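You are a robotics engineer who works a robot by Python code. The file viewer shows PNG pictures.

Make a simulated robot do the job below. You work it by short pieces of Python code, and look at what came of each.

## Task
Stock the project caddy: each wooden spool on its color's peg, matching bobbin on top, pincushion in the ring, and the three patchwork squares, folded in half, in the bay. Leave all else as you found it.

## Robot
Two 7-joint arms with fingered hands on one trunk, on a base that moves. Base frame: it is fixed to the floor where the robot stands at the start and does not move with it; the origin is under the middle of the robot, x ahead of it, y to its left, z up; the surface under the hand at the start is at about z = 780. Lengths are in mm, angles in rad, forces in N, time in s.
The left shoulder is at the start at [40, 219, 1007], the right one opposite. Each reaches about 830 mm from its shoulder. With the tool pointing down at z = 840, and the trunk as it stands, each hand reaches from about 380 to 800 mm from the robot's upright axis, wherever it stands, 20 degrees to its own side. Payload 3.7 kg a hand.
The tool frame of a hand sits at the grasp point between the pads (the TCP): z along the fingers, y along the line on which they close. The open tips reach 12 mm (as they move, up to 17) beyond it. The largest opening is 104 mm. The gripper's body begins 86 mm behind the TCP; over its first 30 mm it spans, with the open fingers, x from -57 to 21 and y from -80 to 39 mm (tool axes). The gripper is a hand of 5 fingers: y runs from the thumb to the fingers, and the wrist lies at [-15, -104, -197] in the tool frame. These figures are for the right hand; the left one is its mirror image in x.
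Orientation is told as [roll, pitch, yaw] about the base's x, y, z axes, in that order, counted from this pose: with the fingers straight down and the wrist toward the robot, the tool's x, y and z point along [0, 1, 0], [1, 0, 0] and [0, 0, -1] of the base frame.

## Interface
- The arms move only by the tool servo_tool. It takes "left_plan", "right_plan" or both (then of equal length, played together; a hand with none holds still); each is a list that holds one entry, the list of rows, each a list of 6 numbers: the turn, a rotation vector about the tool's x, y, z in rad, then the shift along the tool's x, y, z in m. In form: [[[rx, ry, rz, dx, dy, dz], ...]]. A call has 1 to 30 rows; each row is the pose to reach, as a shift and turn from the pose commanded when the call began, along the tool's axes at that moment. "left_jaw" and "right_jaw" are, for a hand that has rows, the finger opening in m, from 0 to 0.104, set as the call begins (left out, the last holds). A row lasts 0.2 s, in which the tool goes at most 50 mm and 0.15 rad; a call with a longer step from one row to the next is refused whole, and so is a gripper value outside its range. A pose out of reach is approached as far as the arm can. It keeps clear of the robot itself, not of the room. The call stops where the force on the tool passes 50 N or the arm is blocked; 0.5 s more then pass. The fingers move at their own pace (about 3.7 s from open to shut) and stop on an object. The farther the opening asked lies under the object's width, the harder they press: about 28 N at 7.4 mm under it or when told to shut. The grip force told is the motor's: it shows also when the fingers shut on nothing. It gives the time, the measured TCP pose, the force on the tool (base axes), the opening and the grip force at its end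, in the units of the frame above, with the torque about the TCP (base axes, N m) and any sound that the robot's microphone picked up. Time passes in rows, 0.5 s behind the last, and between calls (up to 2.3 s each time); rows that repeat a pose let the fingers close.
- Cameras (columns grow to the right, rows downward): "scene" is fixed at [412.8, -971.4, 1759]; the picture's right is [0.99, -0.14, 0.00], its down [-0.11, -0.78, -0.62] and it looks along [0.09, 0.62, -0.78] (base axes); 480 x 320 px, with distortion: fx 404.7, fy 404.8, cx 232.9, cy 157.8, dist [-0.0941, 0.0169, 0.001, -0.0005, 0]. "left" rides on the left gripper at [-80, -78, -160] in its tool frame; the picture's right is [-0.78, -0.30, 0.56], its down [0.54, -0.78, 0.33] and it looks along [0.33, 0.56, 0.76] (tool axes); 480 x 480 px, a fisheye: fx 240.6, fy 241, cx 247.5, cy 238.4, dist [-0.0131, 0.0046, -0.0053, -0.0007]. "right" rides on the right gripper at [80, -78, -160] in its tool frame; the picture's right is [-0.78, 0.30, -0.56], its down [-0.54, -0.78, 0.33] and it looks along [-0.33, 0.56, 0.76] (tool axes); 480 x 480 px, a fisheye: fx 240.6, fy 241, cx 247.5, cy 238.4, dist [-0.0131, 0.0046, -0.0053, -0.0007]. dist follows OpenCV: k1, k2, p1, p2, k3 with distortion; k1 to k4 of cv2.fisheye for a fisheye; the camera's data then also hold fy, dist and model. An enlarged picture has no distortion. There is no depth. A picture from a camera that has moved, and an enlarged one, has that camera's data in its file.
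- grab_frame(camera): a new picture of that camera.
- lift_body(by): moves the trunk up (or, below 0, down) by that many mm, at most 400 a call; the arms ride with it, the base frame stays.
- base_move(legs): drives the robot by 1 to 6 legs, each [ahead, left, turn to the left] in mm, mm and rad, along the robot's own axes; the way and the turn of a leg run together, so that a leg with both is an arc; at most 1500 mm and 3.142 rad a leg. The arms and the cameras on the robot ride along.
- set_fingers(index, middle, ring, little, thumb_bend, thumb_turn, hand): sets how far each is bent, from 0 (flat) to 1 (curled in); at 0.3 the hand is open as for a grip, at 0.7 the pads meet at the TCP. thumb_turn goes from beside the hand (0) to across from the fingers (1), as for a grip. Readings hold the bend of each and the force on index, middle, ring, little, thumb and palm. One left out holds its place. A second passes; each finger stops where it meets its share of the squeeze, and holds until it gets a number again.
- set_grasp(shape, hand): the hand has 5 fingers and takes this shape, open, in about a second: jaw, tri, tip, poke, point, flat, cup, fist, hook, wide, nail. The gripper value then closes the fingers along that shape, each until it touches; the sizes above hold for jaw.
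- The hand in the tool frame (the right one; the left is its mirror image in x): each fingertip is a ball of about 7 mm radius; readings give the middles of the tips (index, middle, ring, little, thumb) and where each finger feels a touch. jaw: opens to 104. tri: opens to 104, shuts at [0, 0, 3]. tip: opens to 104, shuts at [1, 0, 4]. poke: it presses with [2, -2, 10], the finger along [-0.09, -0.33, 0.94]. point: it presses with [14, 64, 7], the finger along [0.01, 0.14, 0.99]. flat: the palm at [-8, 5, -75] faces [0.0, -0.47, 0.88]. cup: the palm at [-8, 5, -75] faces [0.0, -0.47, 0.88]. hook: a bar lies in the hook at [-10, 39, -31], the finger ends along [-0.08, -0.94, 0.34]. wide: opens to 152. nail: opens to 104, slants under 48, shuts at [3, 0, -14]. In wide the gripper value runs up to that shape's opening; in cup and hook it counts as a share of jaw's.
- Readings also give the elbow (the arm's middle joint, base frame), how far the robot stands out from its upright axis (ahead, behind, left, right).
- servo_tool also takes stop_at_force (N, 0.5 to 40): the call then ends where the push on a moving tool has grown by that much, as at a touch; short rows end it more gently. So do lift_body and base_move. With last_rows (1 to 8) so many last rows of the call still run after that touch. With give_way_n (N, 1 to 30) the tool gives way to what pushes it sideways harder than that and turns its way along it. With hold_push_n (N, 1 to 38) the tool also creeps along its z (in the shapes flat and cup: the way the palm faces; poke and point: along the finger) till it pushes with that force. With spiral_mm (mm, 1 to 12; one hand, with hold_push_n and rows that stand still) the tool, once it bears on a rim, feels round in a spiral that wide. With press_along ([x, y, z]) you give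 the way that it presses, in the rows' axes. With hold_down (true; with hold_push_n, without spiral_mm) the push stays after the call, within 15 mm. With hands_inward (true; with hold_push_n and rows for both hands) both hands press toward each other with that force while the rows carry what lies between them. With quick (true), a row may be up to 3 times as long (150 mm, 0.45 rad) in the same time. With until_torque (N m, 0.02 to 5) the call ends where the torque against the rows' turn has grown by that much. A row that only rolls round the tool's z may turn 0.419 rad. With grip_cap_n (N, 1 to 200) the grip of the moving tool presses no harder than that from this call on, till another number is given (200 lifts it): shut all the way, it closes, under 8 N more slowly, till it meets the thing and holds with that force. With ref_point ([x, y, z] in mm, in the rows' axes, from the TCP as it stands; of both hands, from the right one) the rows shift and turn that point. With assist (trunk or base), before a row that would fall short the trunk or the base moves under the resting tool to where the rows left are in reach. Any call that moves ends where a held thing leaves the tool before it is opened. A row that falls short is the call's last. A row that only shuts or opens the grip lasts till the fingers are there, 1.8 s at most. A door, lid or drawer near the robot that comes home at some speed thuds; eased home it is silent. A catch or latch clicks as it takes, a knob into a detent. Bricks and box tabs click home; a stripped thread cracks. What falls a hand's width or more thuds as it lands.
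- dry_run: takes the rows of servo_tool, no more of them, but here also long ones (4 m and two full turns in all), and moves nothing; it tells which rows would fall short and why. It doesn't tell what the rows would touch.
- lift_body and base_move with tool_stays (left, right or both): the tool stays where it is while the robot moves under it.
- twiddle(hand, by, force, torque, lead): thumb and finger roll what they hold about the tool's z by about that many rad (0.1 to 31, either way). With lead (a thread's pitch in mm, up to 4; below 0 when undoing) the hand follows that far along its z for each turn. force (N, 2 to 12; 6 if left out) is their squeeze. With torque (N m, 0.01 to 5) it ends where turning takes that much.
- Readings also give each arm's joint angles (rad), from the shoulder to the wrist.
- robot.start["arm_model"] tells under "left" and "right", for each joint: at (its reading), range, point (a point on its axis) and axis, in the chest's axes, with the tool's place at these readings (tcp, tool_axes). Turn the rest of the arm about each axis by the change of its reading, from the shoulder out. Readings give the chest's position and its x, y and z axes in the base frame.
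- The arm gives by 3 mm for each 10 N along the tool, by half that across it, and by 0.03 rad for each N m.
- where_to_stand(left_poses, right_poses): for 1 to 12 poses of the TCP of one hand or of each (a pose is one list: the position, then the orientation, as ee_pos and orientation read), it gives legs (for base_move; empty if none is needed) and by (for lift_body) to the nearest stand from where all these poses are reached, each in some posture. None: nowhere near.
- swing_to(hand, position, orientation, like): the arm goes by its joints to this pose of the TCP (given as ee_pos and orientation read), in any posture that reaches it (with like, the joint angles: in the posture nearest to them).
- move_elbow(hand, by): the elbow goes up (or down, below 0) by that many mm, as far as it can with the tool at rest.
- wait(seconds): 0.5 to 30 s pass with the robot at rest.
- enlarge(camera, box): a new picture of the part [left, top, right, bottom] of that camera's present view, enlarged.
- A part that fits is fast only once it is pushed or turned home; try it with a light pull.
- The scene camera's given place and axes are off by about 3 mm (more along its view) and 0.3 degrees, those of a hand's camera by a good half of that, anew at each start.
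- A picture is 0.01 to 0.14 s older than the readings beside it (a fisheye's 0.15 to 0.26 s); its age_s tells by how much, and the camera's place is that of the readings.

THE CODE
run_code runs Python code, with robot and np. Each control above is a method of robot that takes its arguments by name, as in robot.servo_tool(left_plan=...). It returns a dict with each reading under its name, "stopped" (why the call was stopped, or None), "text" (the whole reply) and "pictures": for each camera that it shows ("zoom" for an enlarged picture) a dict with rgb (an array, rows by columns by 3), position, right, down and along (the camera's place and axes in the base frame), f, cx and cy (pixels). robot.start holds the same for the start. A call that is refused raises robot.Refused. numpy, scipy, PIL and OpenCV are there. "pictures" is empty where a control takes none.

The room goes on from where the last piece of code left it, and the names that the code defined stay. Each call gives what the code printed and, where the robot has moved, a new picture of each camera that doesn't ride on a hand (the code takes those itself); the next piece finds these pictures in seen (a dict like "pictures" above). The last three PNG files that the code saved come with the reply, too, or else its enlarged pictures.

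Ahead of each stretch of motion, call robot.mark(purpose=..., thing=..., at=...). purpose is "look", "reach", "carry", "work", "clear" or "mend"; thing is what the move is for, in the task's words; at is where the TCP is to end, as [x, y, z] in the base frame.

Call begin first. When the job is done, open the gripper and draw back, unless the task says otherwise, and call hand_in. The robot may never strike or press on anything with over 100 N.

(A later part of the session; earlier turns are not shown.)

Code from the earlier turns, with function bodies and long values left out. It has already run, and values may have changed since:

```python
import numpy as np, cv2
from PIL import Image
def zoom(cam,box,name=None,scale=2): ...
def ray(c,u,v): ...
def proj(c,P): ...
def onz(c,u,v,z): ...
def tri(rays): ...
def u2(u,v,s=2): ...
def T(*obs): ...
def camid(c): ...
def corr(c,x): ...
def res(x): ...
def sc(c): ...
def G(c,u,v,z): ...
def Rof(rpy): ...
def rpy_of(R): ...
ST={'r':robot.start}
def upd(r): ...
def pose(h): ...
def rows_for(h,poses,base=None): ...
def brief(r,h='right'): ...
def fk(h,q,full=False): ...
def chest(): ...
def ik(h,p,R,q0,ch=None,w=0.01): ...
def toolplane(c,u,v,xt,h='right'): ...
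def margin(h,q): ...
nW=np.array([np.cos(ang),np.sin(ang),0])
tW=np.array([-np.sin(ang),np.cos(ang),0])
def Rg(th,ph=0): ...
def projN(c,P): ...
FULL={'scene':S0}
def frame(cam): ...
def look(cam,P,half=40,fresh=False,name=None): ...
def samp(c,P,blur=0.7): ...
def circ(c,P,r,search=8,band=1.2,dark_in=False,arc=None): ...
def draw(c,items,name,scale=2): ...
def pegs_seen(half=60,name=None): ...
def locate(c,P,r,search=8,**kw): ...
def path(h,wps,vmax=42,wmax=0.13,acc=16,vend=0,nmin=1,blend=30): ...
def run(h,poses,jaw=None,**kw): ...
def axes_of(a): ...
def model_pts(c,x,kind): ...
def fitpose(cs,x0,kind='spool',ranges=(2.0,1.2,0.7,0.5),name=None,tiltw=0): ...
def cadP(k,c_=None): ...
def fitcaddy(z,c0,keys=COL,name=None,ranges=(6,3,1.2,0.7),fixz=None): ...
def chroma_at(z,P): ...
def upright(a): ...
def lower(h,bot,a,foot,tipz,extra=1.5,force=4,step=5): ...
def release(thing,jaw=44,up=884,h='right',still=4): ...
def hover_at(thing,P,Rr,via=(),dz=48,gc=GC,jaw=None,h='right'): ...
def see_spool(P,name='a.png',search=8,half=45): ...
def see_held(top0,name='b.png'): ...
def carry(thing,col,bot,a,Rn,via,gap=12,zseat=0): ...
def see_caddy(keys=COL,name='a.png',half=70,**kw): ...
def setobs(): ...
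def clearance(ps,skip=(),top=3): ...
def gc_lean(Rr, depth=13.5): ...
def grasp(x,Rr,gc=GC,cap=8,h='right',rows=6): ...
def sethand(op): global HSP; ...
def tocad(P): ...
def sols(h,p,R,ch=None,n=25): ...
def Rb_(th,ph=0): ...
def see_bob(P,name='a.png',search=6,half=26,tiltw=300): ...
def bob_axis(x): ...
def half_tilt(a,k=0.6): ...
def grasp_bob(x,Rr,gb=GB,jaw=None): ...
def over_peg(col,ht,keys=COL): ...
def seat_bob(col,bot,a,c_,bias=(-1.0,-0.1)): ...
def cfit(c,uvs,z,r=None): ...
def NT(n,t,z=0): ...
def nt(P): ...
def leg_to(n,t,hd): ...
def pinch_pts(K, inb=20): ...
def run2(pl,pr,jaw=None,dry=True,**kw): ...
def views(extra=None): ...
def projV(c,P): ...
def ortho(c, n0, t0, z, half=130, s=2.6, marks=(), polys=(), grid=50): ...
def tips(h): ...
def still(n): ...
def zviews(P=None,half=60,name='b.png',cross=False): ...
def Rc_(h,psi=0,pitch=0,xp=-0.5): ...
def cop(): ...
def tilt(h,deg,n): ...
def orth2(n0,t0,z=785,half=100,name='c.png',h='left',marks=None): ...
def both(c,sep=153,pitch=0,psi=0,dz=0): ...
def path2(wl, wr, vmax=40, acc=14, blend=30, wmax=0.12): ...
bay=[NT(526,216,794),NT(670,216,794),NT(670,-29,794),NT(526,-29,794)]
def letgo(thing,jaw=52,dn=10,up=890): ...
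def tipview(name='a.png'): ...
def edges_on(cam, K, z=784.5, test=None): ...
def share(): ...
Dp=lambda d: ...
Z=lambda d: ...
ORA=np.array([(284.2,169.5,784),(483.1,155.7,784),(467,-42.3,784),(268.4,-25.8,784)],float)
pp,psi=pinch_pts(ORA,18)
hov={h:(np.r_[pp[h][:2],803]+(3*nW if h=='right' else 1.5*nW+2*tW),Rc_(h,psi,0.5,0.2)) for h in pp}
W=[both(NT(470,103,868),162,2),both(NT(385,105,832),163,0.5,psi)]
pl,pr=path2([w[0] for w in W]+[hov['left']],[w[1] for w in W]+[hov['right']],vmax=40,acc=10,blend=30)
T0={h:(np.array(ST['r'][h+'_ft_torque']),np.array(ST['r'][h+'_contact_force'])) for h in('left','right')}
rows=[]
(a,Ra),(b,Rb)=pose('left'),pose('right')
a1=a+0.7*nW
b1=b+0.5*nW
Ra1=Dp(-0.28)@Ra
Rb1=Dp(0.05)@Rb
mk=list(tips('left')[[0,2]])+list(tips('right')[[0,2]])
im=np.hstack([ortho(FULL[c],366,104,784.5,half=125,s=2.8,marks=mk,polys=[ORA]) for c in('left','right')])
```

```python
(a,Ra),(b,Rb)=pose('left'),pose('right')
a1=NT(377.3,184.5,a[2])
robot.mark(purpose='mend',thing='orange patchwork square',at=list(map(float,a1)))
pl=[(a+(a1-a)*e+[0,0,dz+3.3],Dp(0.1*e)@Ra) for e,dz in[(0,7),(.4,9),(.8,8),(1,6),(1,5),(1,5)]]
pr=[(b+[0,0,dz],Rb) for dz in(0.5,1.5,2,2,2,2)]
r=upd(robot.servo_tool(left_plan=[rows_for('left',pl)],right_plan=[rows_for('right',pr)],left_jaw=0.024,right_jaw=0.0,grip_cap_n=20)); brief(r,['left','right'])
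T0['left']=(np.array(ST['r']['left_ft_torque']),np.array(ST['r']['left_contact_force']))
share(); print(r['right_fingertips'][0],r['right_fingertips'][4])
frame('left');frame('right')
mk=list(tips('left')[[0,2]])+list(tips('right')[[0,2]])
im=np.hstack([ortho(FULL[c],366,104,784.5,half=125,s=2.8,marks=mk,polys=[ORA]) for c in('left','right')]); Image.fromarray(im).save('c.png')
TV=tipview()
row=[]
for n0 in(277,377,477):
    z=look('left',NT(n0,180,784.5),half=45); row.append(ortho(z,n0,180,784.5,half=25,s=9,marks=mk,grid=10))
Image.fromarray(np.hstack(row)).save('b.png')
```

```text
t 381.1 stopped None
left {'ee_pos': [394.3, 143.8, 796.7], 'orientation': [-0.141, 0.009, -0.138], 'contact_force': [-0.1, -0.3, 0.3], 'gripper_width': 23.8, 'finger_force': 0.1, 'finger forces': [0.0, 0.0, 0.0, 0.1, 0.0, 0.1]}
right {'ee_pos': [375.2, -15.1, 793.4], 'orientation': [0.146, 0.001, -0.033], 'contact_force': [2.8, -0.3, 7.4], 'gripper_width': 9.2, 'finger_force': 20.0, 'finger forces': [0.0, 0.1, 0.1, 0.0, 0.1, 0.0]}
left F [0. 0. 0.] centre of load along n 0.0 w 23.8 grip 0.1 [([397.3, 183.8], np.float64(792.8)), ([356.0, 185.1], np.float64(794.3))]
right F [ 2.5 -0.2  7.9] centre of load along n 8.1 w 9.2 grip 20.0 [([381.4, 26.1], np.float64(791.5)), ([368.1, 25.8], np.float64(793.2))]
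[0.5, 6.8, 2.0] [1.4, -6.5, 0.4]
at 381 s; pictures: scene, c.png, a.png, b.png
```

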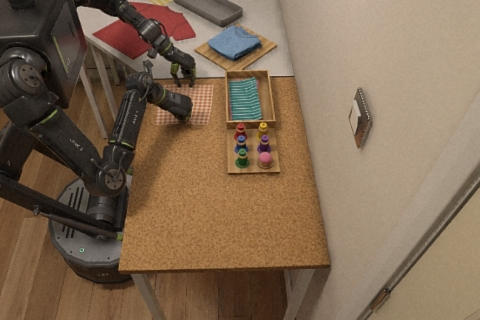

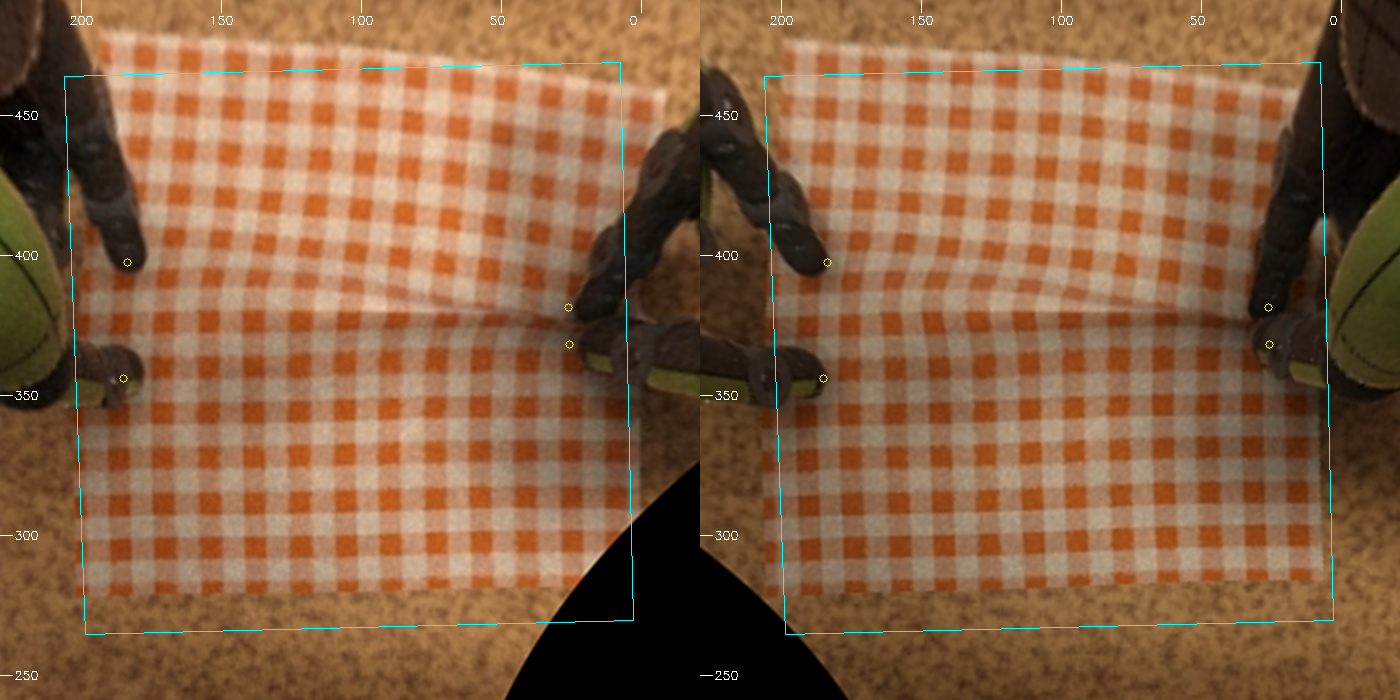

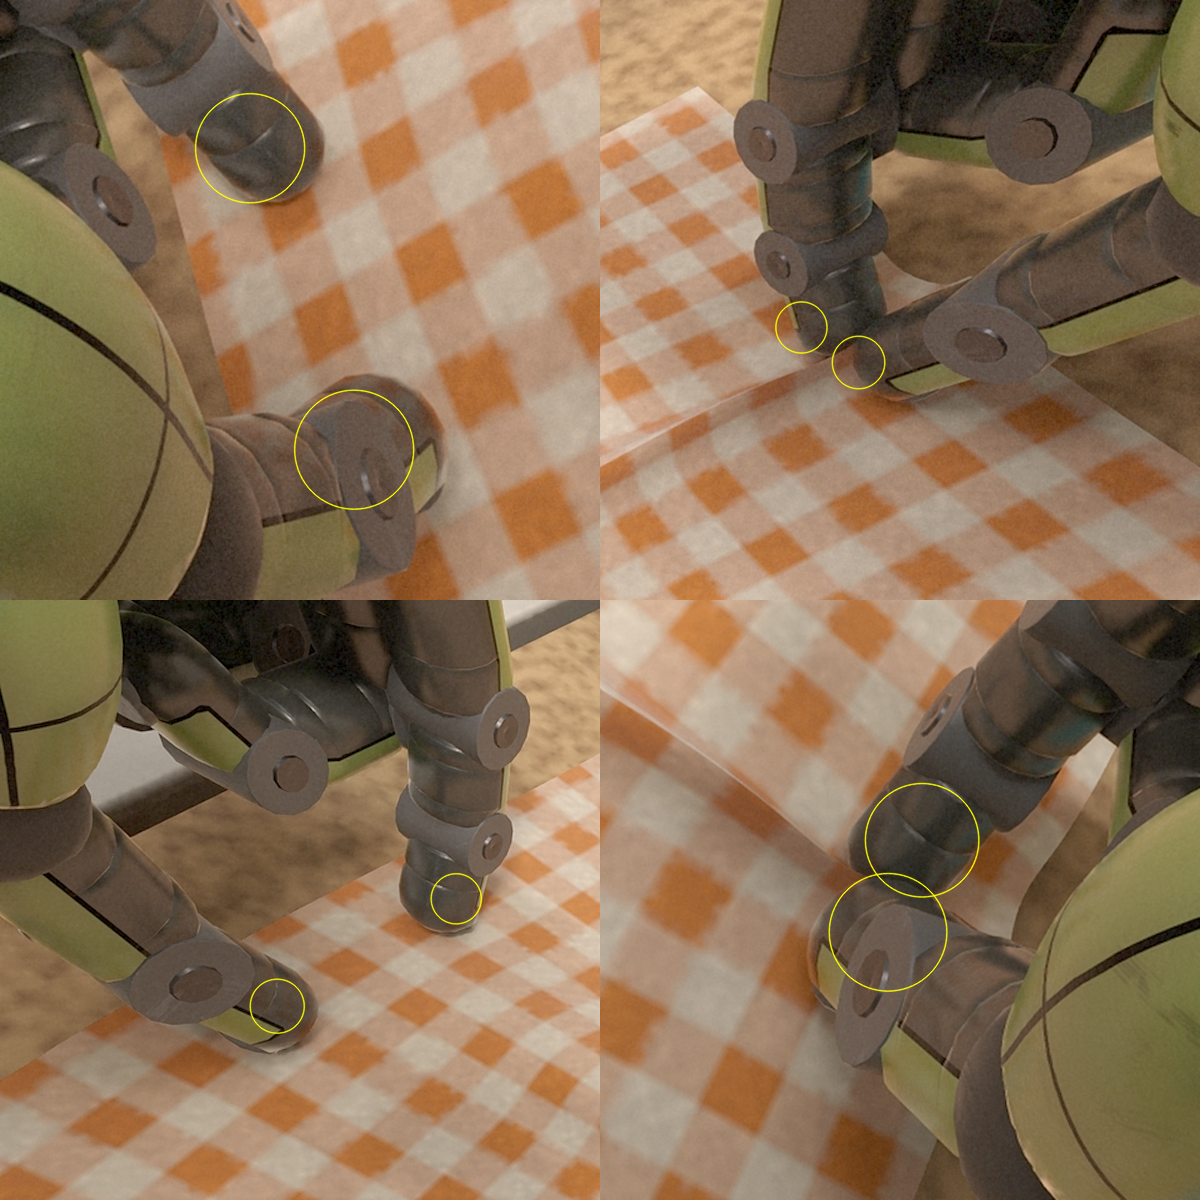

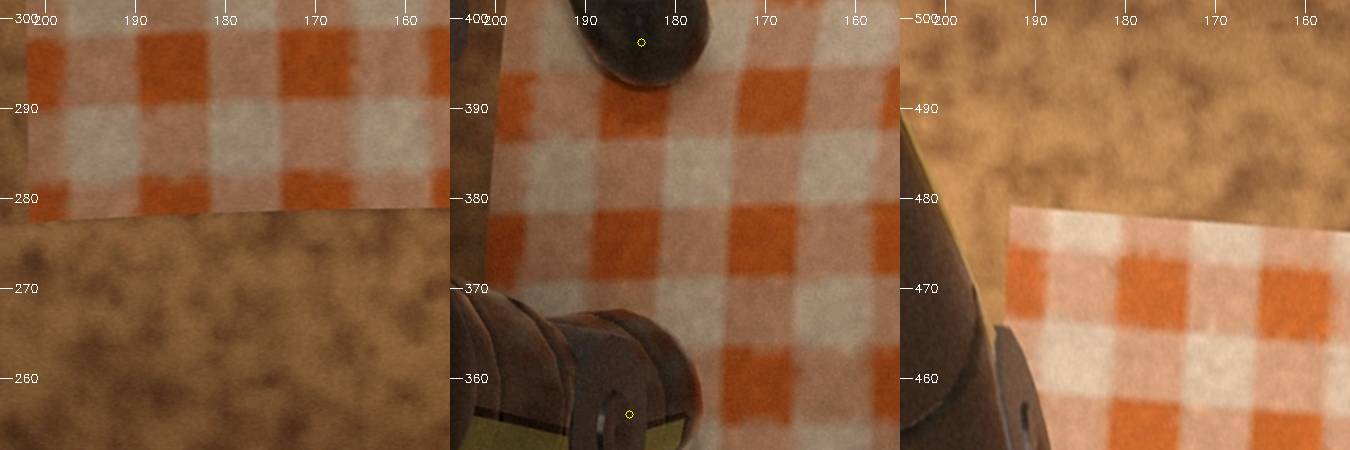

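```python
a,Ra=pose('left'); a1=a+2.5*nW; Ra1=Dp(0.17)@Ra
robot.mark(purpose='reach',thing='orange patchwork square',at=list(map(float,np.r_[a1[:2],794.5])))
r=run('left',[(a1+[0,0,2.5],Ra1),(a1+[0,0,2],Ra1)]+[(np.r_[a1[:2],794.0],Ra1)]*3,jaw=19,hold_push_n=12)
share()
frame('left');frame('right')
mk=list(tips('left')[[0,2]])+list(tips('right')[[0,2]])
im=np.hstack([ortho(FULL[c],366,104,784.5,half=125,s=2.8,marks=mk,polys=[ORA]) for c in('left','right')]); Image.fromarray(im).save('c.png')
TV=tipview()
```

```text
t 382.6 stopped None
left {'ee_pos': [394.9, 142.7, 794.6], 'orientation': [-0.145, 0.018, -0.141], 'contact_force': [-3.0, 1.2, 12.5], 'gripper_width': 15.4, 'finger_force': 2.2, 'finger forces': [0.0, 0.1, 0.1, 0.0, 0.1, 0.1]}
left F [-3.   1.2 12.2] centre of load along n -18.2 w 15.4 grip 2.2 [([386.4, 183.4], np.float64(792.4)), ([363.1, 184.4], np.float64(791.9))]
right F [ 2.4 -0.7  7.9] centre of load along n 5.8 w 7.6 grip 19.2 [([381.1, 27.3], np.float64(790.9)), ([367.4, 26.5], np.float64(792.8))]
at 383 s; pictures: scene, c.png, a.png
```

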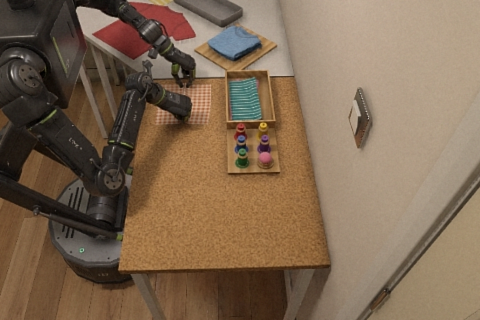

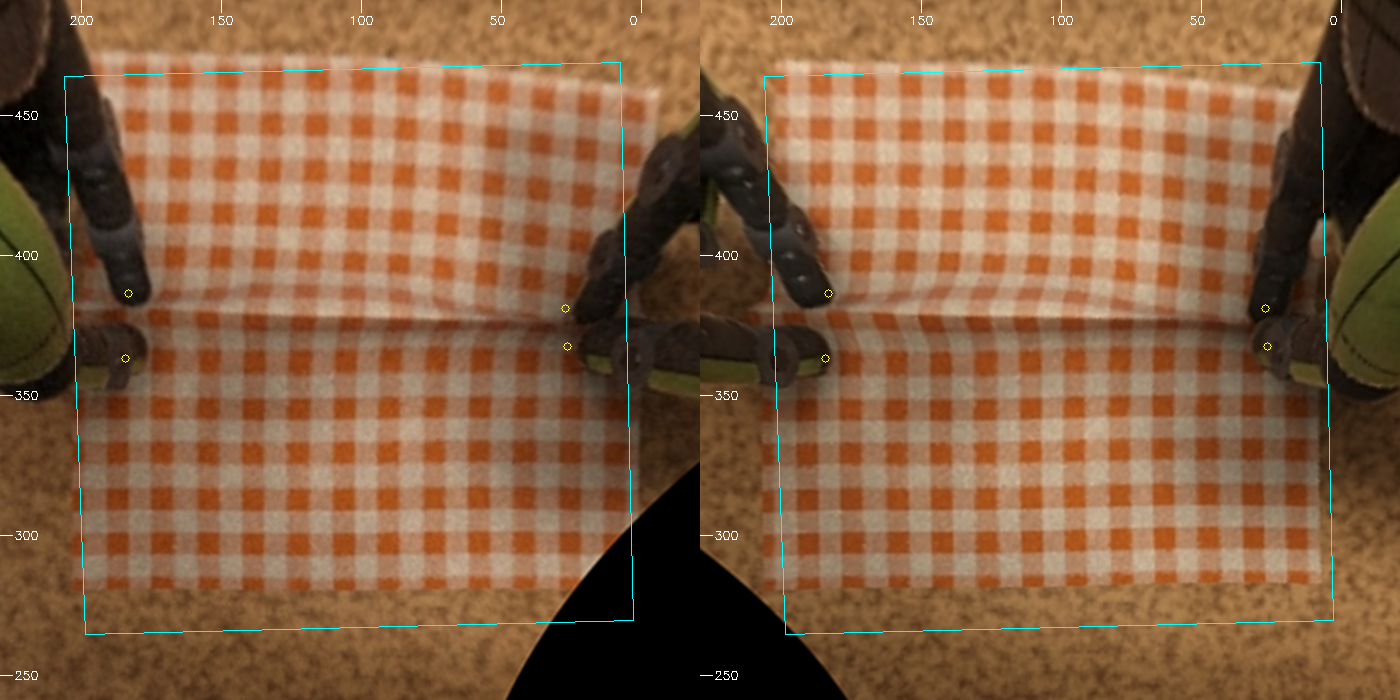

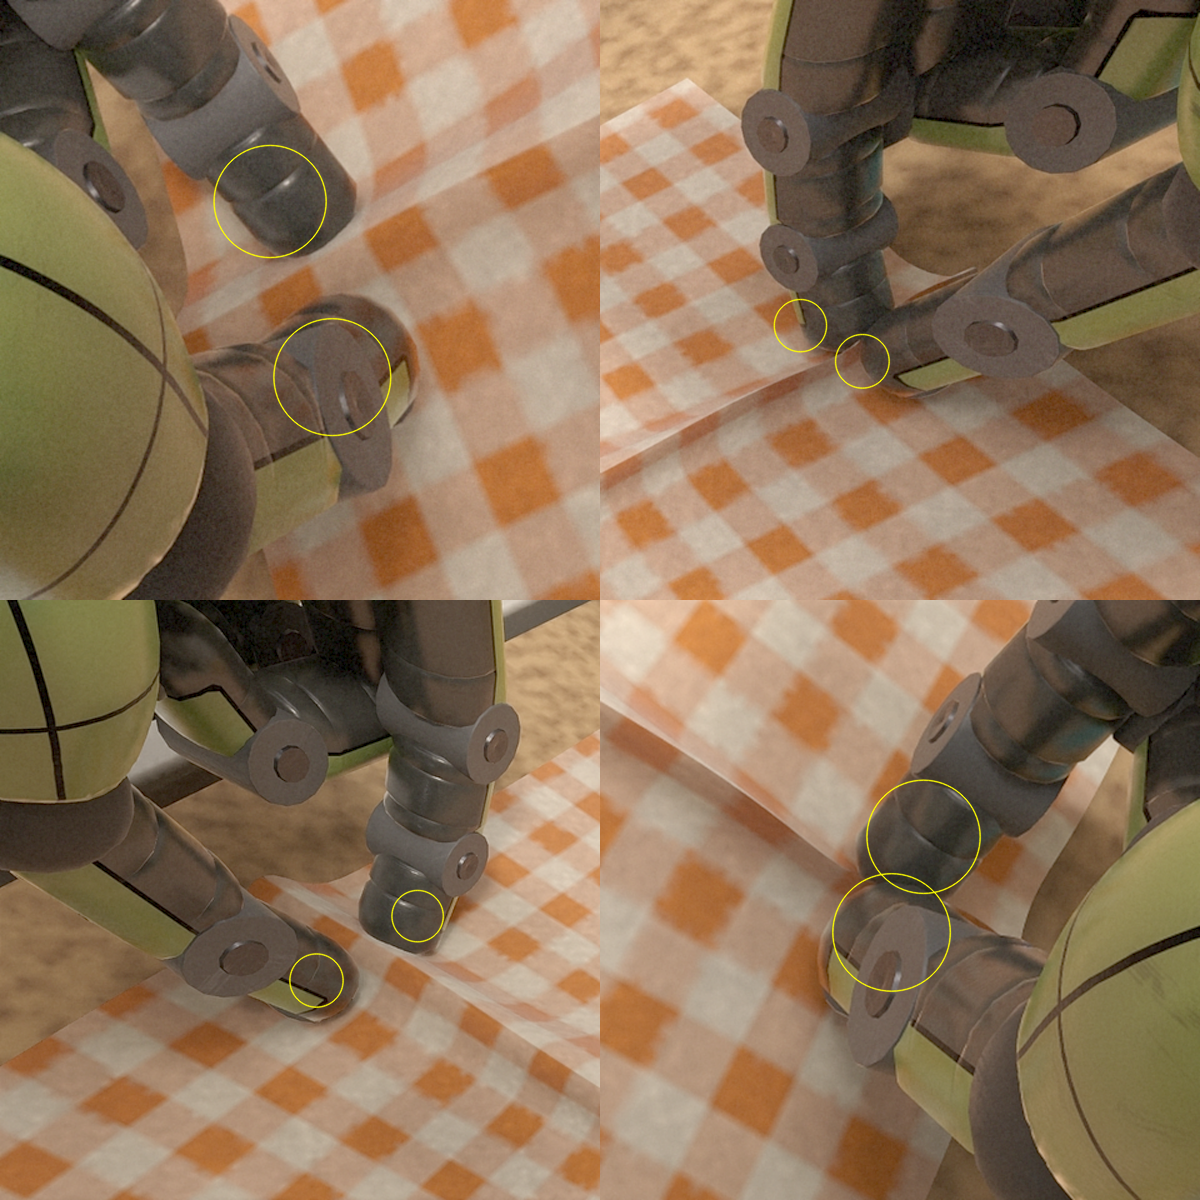

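```python
a,Ra=pose('left')
robot.mark(purpose='work',thing='orange patchwork square',at=list(map(float,a)))
r=run('left',[(a+[0,0,dz],Ra) for dz in(2.2,2.8,2.8,2.8)],jaw=0,grip_cap_n=20)
share(); print(r['left_fingertips'][0],r['left_fingertips'][4])
frame('left');frame('right')
mk=list(tips('left')[[0,2]])+list(tips('right')[[0,2]])
im=np.hstack([ortho(FULL[c],366,104,784.5,half=125,s=2.8,marks=mk) for c in('left','right')]); Image.fromarray(im).save('c.png')
TV=tipview()
```

```text
t 383.8 stopped None
left {'ee_pos': [395.2, 142.6, 794.0], 'orientation': [-0.145, 0.016, -0.14], 'contact_force': [-1.1, 0.1, 4.2], 'gripper_width': 8.7, 'finger_force': 20.6, 'finger forces': [0.0, 0.1, 0.0, 0.0, 0.1, 0.0]}
left F [-1.   0.3  3.9] centre of load along n -10.1 w 8.7 grip 20.6 [([383.7, 181.0], np.float64(791.9)), ([368.8, 182.6], np.float64(792.5))]
right F [ 1.1 -1.2  8.3] centre of load along n 9.7 w 7.6 grip 20.3 [([381.3, 27.3], np.float64(790.9)), ([367.6, 26.5], np.float64(792.8))]
[-2.3, 6.0, 2.4] [-1.2, -8.9, 1.8]
at 384 s; pictures: scene, c.png, a.png
```

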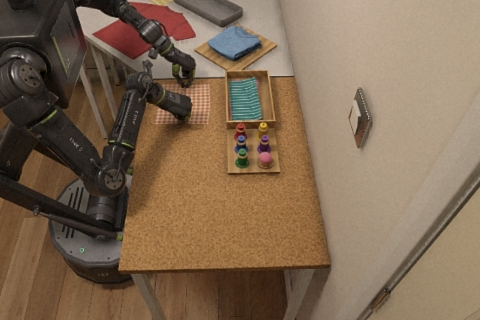

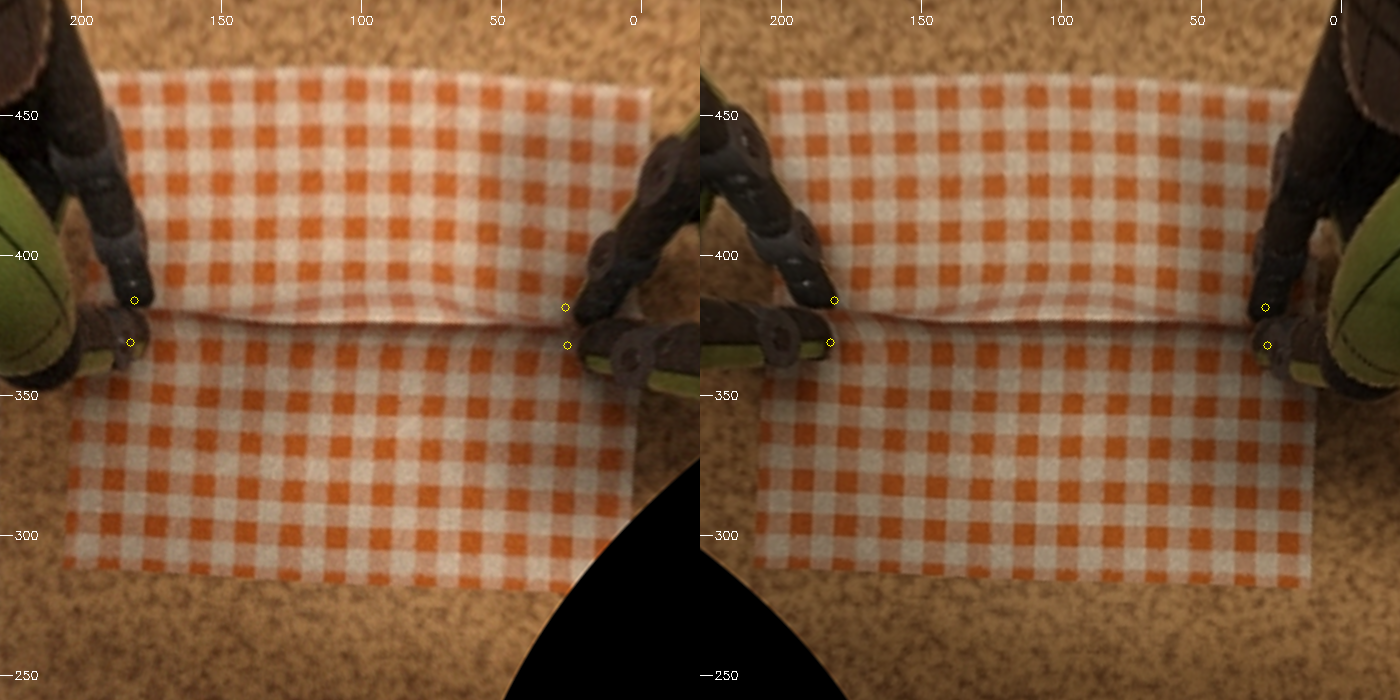

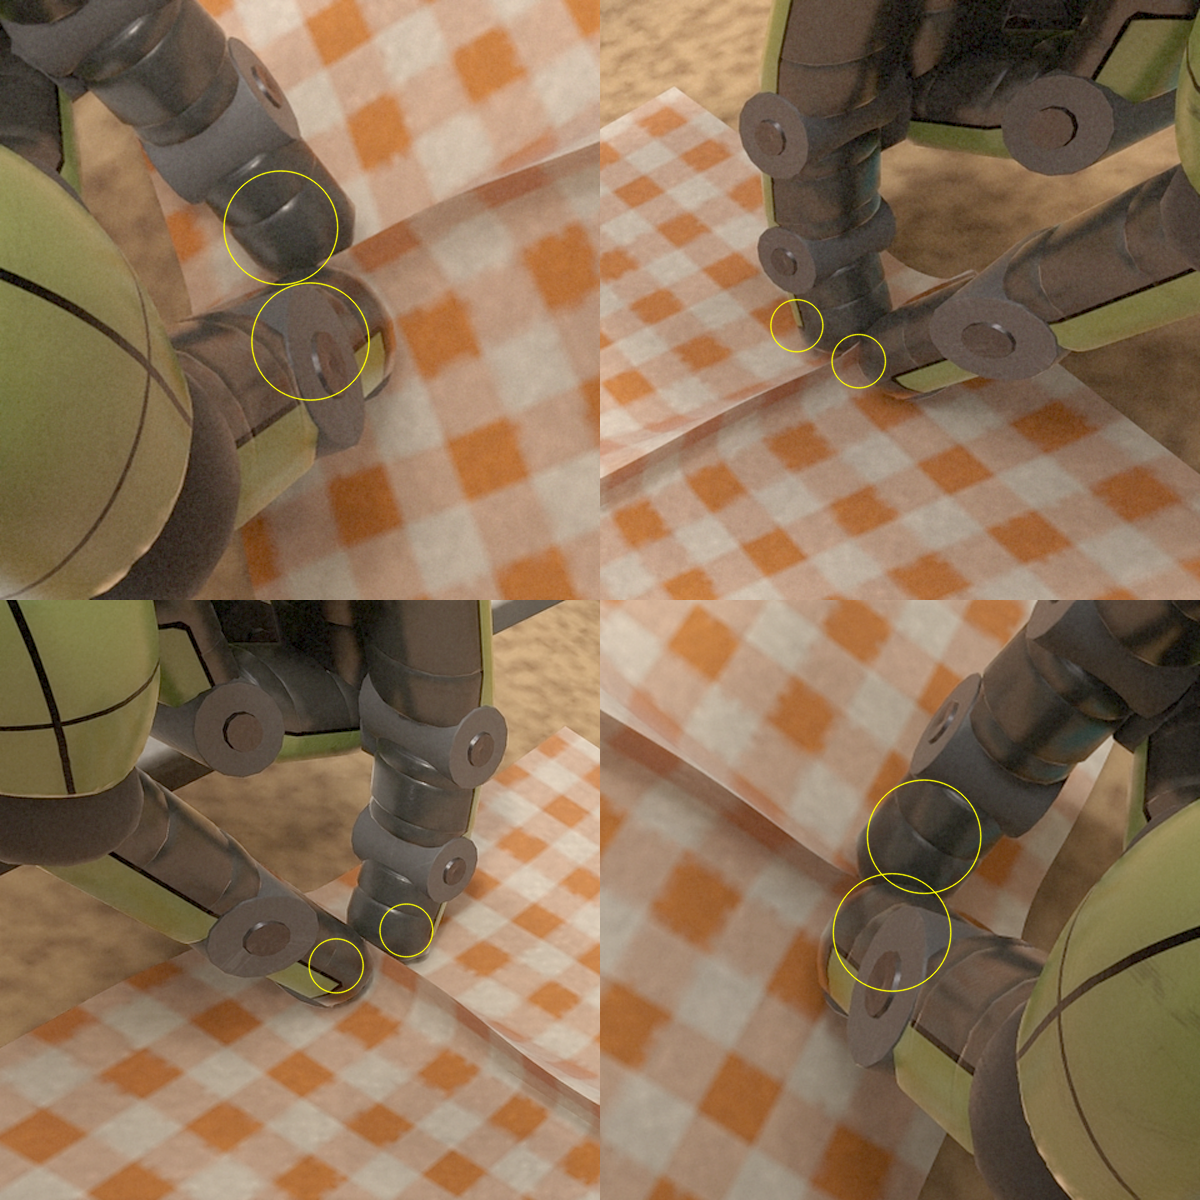

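```python
ALPHA,LEAN=6,8.5
(a,Ra),(b,Rb)=pose('left'),pose('right'); c=(a+b)/2; d=a-b; sep=np.linalg.norm(d); psi=-np.degrees(np.arctan2(d@nW,d@tW)); print(nt(c),sep,psi)
W=[((a+[0,0,30],Ra),(b+[0,0,30],Rb)),both(c+10*nW+[0,0,88],sep,0,psi*0.5),both(NT(435,101,915),sep,0,0)]
pl,pr=path2([w[0] for w in W],[w[1] for w in W],vmax=24,acc=5,blend=20)
print(len(pl))
robot.mark(purpose='carry',thing='orange patchwork square',at=list(map(float,pr[-1][0])))
r=run2(pl+[pl[-1]],pr+[pr[-1]])
views(); zviews(half=110,cross=False,P=(pose('left')[0]+pose('right')[0])/2-[0,0,25])
z=look('scene',(pose('left')[0]+pose('right')[0])/2-[0,0,30],half=70,name='c.png')
print(np.linalg.norm(pose('left')[0]-pose('right')[0]))
```

```text
[375.81 104.12] 159.3774450792834 -1.4352522924324673
11
t 386.5 stopped None
left {'ee_pos': [452.8, 133.6, 912.6], 'orientation': [-0.143, 0.002, -0.213], 'contact_force': [-0.2, 0.0, 0.0], 'gripper_width': 6.7, 'finger_force': 20.2, 'finger forces': [0.1, 0.0, 0.0, 0.1, 0.0, 0.0]}
right {'ee_pos': [435.8, -24.2, 909.9], 'orientation': [0.14, 0.014, 0.003], 'contact_force': [0.1, 0.4, -0.8], 'gripper_width': 6.7, 'finger_force': 20.2, 'finger forces': [0.1, 0.0, 0.0, 0.0, 0.0, 0.0]}
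158.73603875616902
at 388 s; pictures: scene, a.png, b.png, c.png
```

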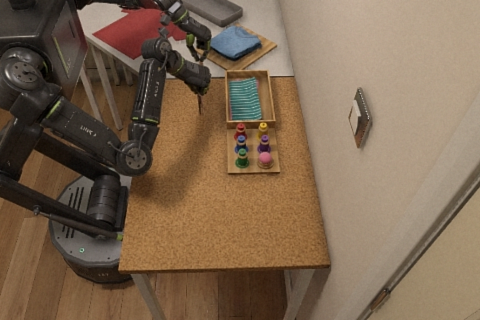

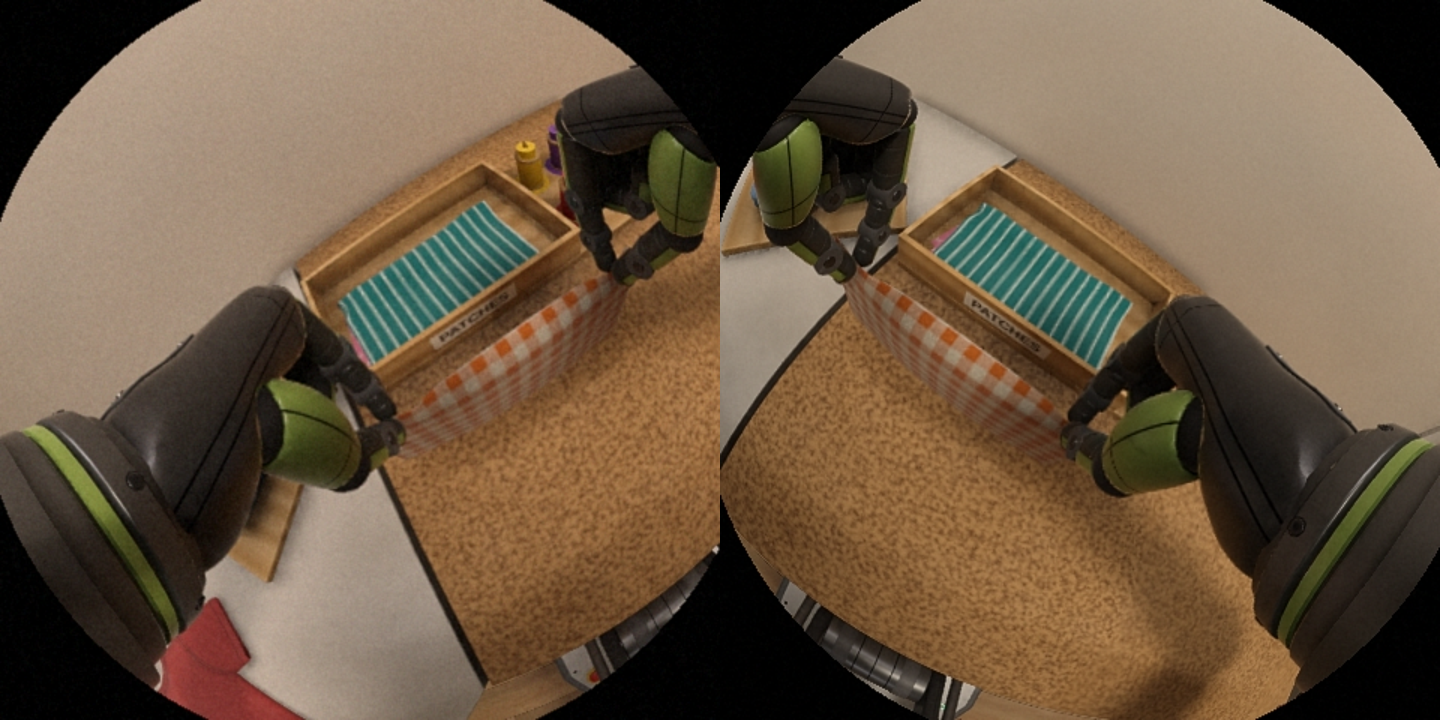

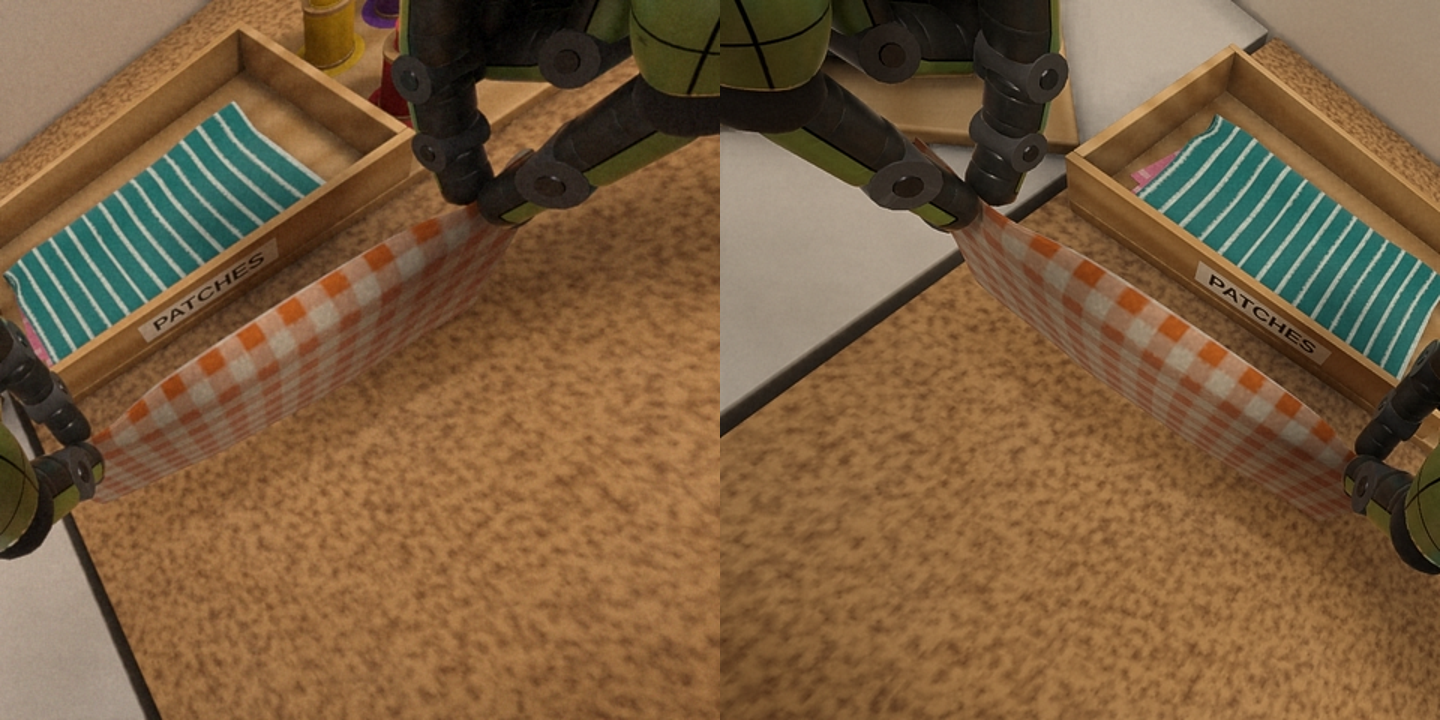

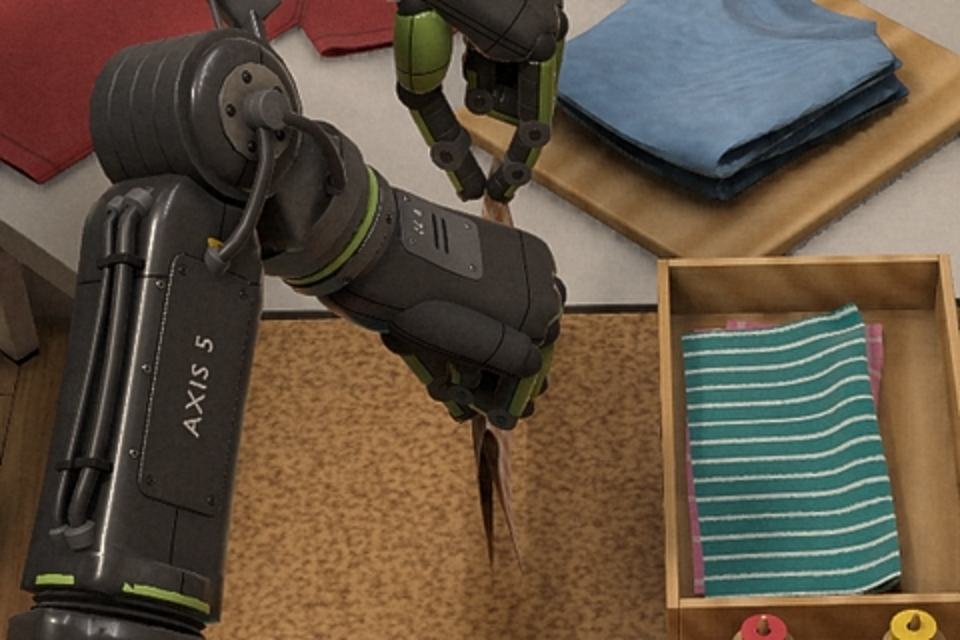

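```python
def heights(n_list,t_list,zs=np.arange(790,832,0.5),hw=16):
    Z={}
    for cam in('left','right'): frame(cam); Z[cam]=look(cam,NT(590,100,805),half=105)
    out=np.zeros((len(n_list),len(t_list)))
    g=np.arange(-hw,hw+.1,1.0); gn=np.arange(-6,6.1,1.0)
    for i,n0 in enumerate(n_list):
        for j,t0 in enumerate(t_list):
            sc_=[]
            for z in zs:
                P=(n0+gn)[:,None,None]*nW+(t0+g)[None,:,None]*tW+[0,0,z]; v=[]
                for cam in Z:
                    uv=projV(Z[cam],P).astype(np.float32); x=cv2.remap(np.ascontiguousarray(Z[cam]['rgb']).astype(np.float32),uv[...,0],uv[...,1],cv2.INTER_LINEAR).mean(-1); x=x-x.mean(); v.append(x/(np.linalg.norm(x)+1e-6))
                sc_.append((v[0]*v[1]).sum())
            out[i,j]=zs[int(np.argmax(sc_))]
    return out,Z
H,ZZ=heights([560,580,600,615,625],[180,150,120,90,60,25]); print(H)
im=np.vstack([np.hstack([ortho(ZZ[c],600,100,z,half=125,s=2.6)[130:520] for c in('left','right')]) for z in(800,812)]); Image.fromarray(im).save('c.png')
```

```text
[[825.5 826.  827.  828.  829.5 831.5]
 [831.5 831.5 831.5 831.  831.5 831.5]
 [831.5 831.5 831.5 831.5 831.5 831.5]
 [831.5 831.5 831.5 831.5 831.5 831.5]
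 [831.  831.5 830.  830.  829.5 829. ]]
at 388 s; pictures: c.png
```

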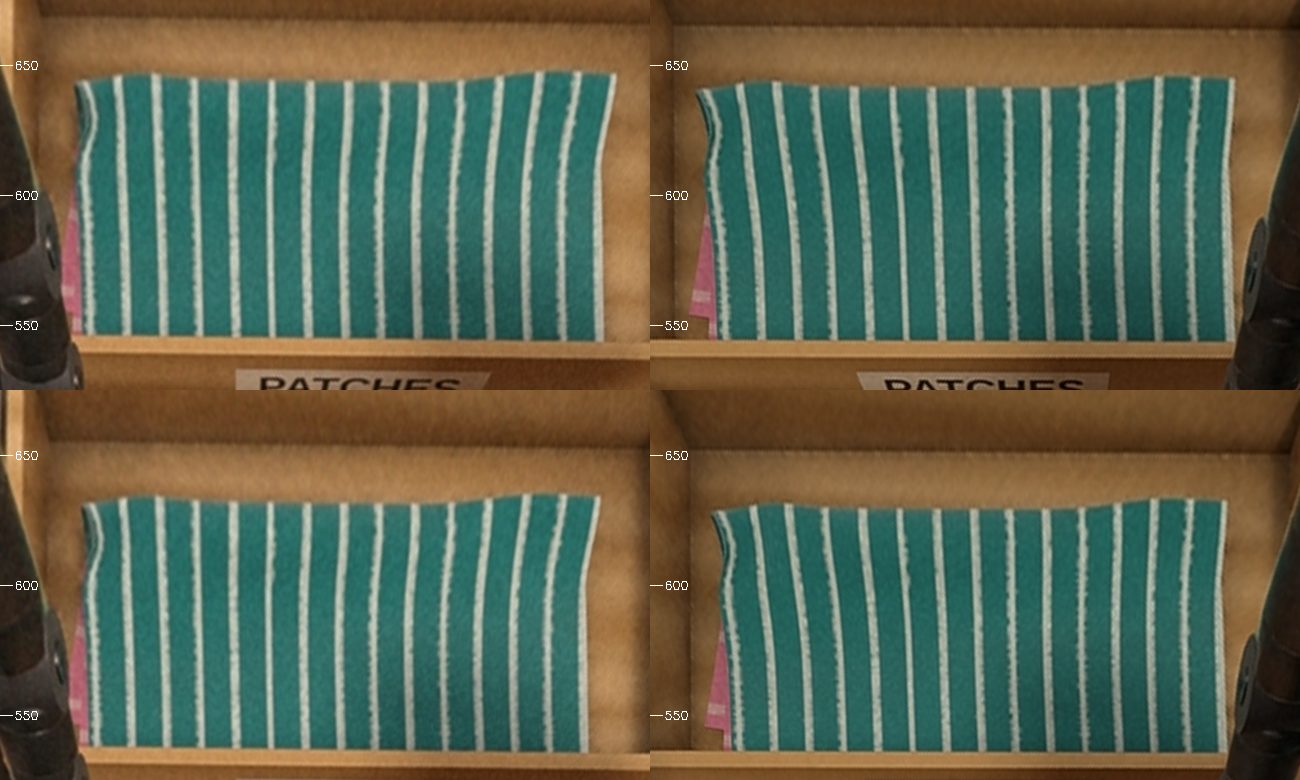

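```python
sep=159
W=[both(NT(488,100,910),sep),both(NT(530,100,895),sep,1),both(NT(575,100,874),sep,2),both(NT(618,100,858),sep,3),both(NT(639,100,835),sep,4)]
pl,pr=path2([w[0] for w in W],[w[1] for w in W],vmax=24,acc=5,blend=16)
print(len(pl),[(nt((a[0]+b[0])/2).round().tolist(),round(a[0][2])) for a,b in zip(pl,pr)])
robot.mark(purpose='carry',thing='orange patchwork square',at=list(map(float,pr[-1][0])))
r=run2(pl+[pl[-1]],pr+[pr[-1]])
views(); zviews(half=110,cross=False,P=(pose('left')[0]+pose('right')[0])/2-[20,0,15])
z=look('scene',NT(600,80,830),half=65,name='c.png')
```

```text
14 [([441.0, 101.0], 912), ([450.0, 101.0], 912), ([463.0, 101.0], 911), ([481.0, 100.0], 910), ([502.0, 100.0], 905), ([523.0, 100.0], 897), ([544.0, 100.0], 888), ([564.0, 100.0], 879), ([585.0, 100.0], 870), ([606.0, 100.0], 863), ([620.0, 100.0], 854), ([630.0, 100.0], 845), ([636.0, 100.0], 838), ([639.0, 100.0], 835)]
t 392.0 stopped None
left {'ee_pos': [654.2, 112.0, 835.2], 'orientation': [-0.159, 0.061, -0.203], 'contact_force': [-0.1, -0.5, 0.1], 'gripper_width': 6.7, 'finger_force': 20.3, 'finger forces': [0.0, 0.1, 0.0, 0.1, 0.1, 0.1]}
right {'ee_pos': [636.9, -47.4, 835.0], 'orientation': [0.156, 0.063, -0.002], 'contact_force': [0.0, 0.2, -0.5], 'gripper_width': 6.7, 'finger_force': 19.6, 'finger forces': [0.0, 0.0, 0.0, 0.1, 0.0, 0.1]}
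at 392 s; pictures: scene, a.png, b.png, c.png
```

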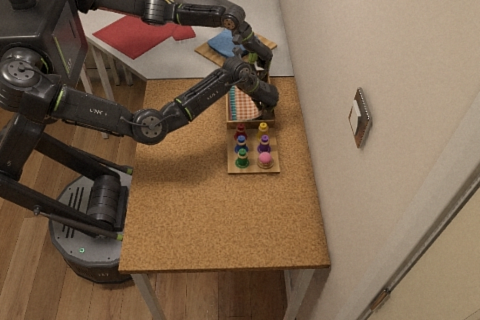

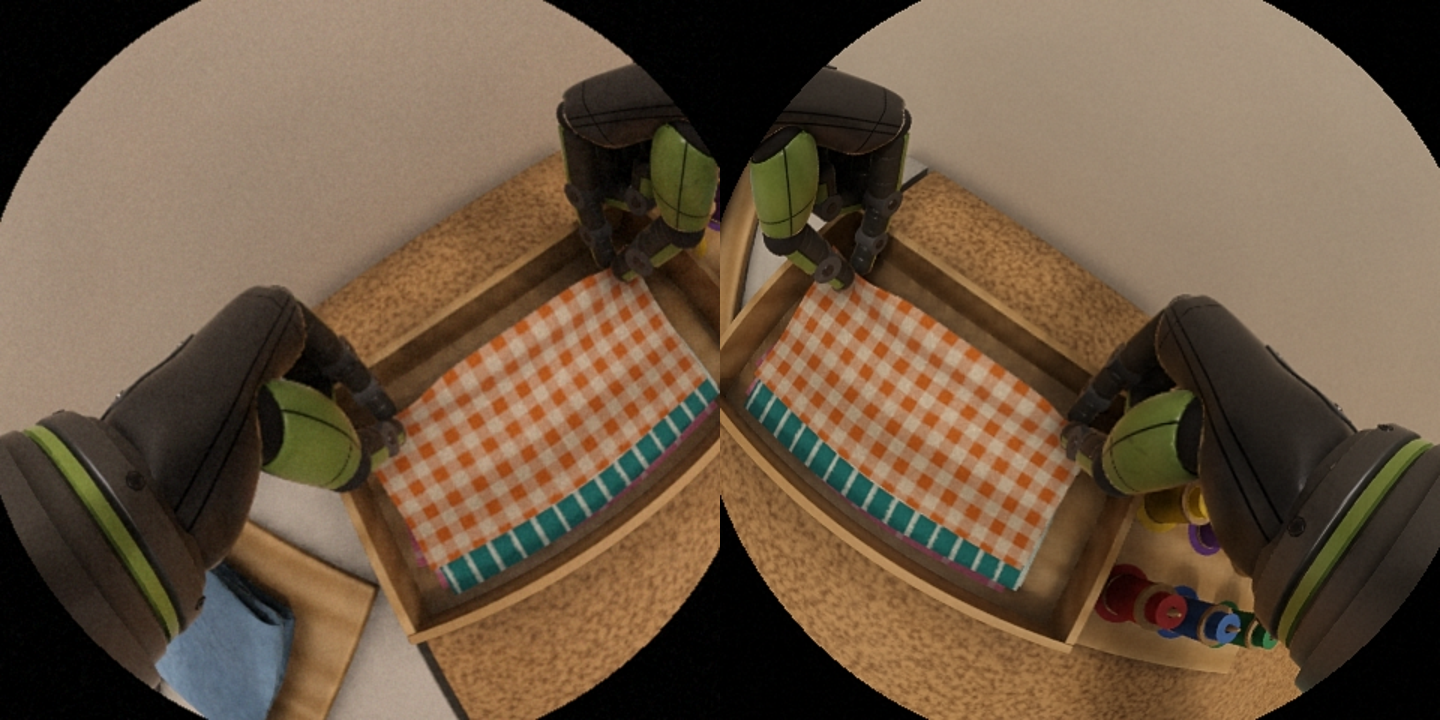

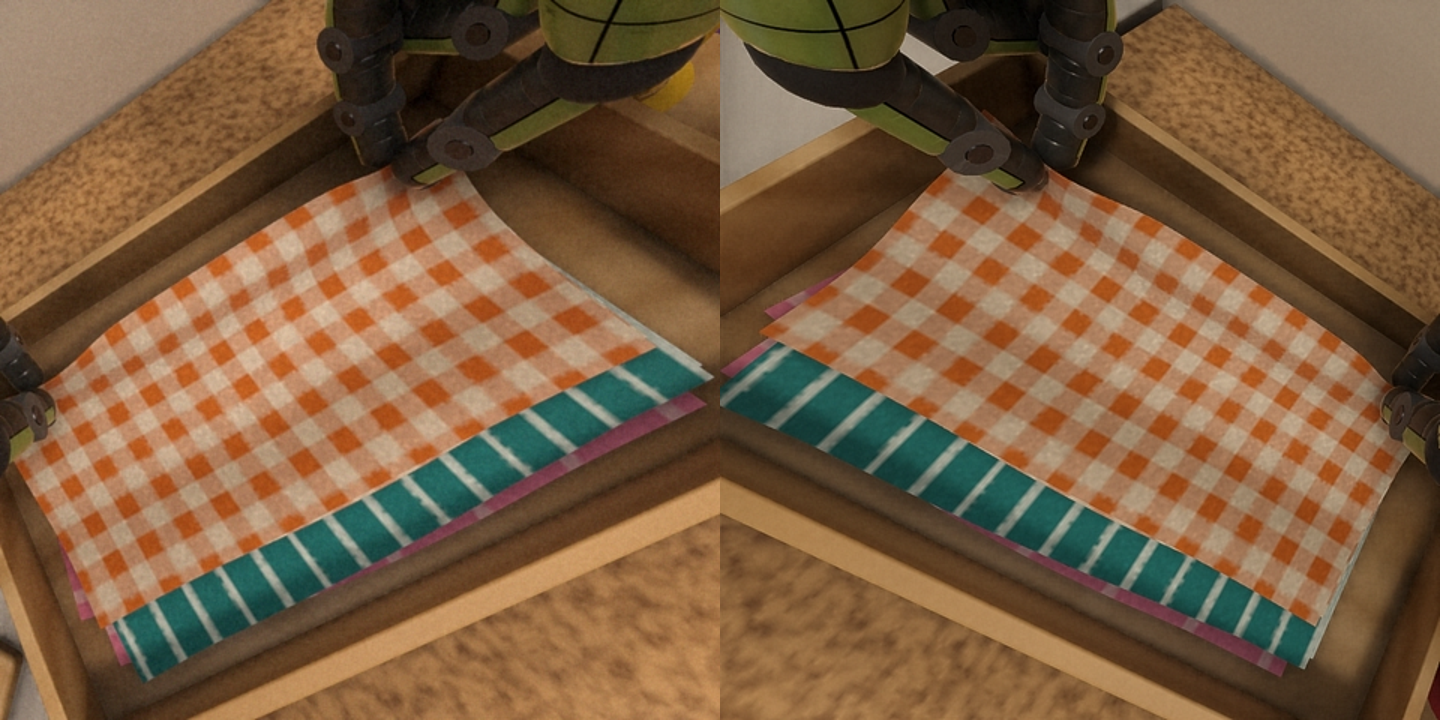

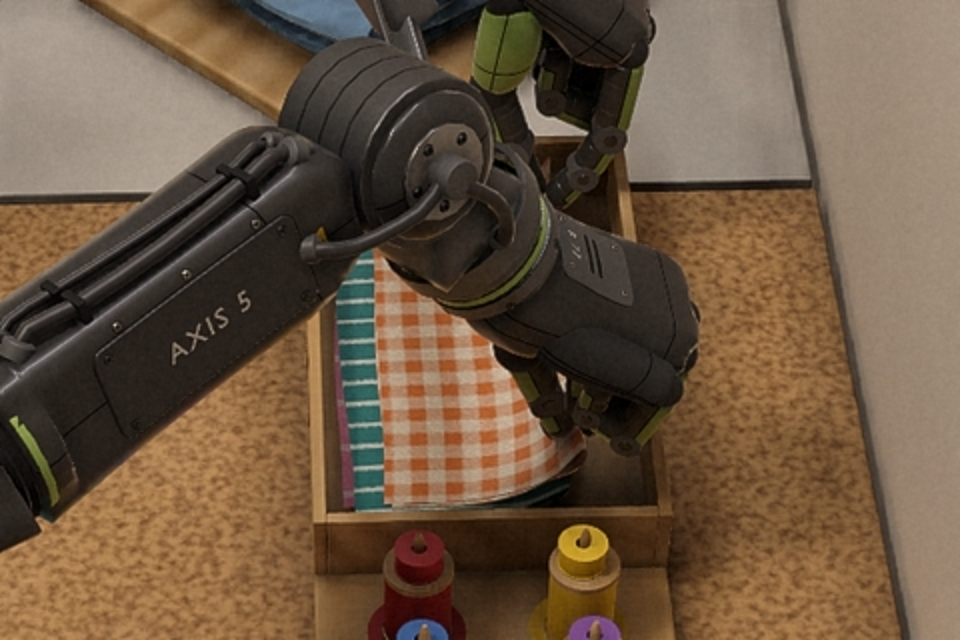

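```python
(a,Ra),(b,Rb)=pose('left'),pose('right')
robot.mark(purpose='clear',thing='orange patchwork square',at=list(map(float,b-25*nW+[0,0,70])))
S=[(0,0),(0,0),(0,2),(0,8),(-2,22),(-9,42),(-18,60),(-25,70)]
r=run2([(a+dn*nW+[0,0,dz],Ra) for dn,dz in S],[(b+dn*nW+[0,0,dz],Rb) for dn,dz in S],jaw=18)
views(); zviews(half=100,P=NT(600,100,805))
im=np.hstack([ortho(FULL[c],595,95,803,half=140,s=2.5,polys=[bay]) for c in('left','right')]); Image.fromarray(im).save('c.png')
```

```text
t 394.8 stopped None
left {'ee_pos': [629.6, 114.5, 905.5], 'orientation': [-0.159, 0.07, -0.204], 'contact_force': [0.3, -0.5, 0.2], 'gripper_width': 15.1, 'finger_force': 0.1, 'finger forces': [0.0, 0.1, 0.0, 0.0, 0.0, 0.1]}
right {'ee_pos': [612.0, -45.0, 905.4], 'orientation': [0.155, 0.061, -0.002], 'contact_force': [0.5, 0.4, -0.6], 'gripper_width': 19.9, 'finger_force': 0.0, 'finger forces': [0.0, 0.1, 0.0, 0.0, 0.0, 0.1]}
at 395 s; pictures: scene, a.png, b.png, c.png
```

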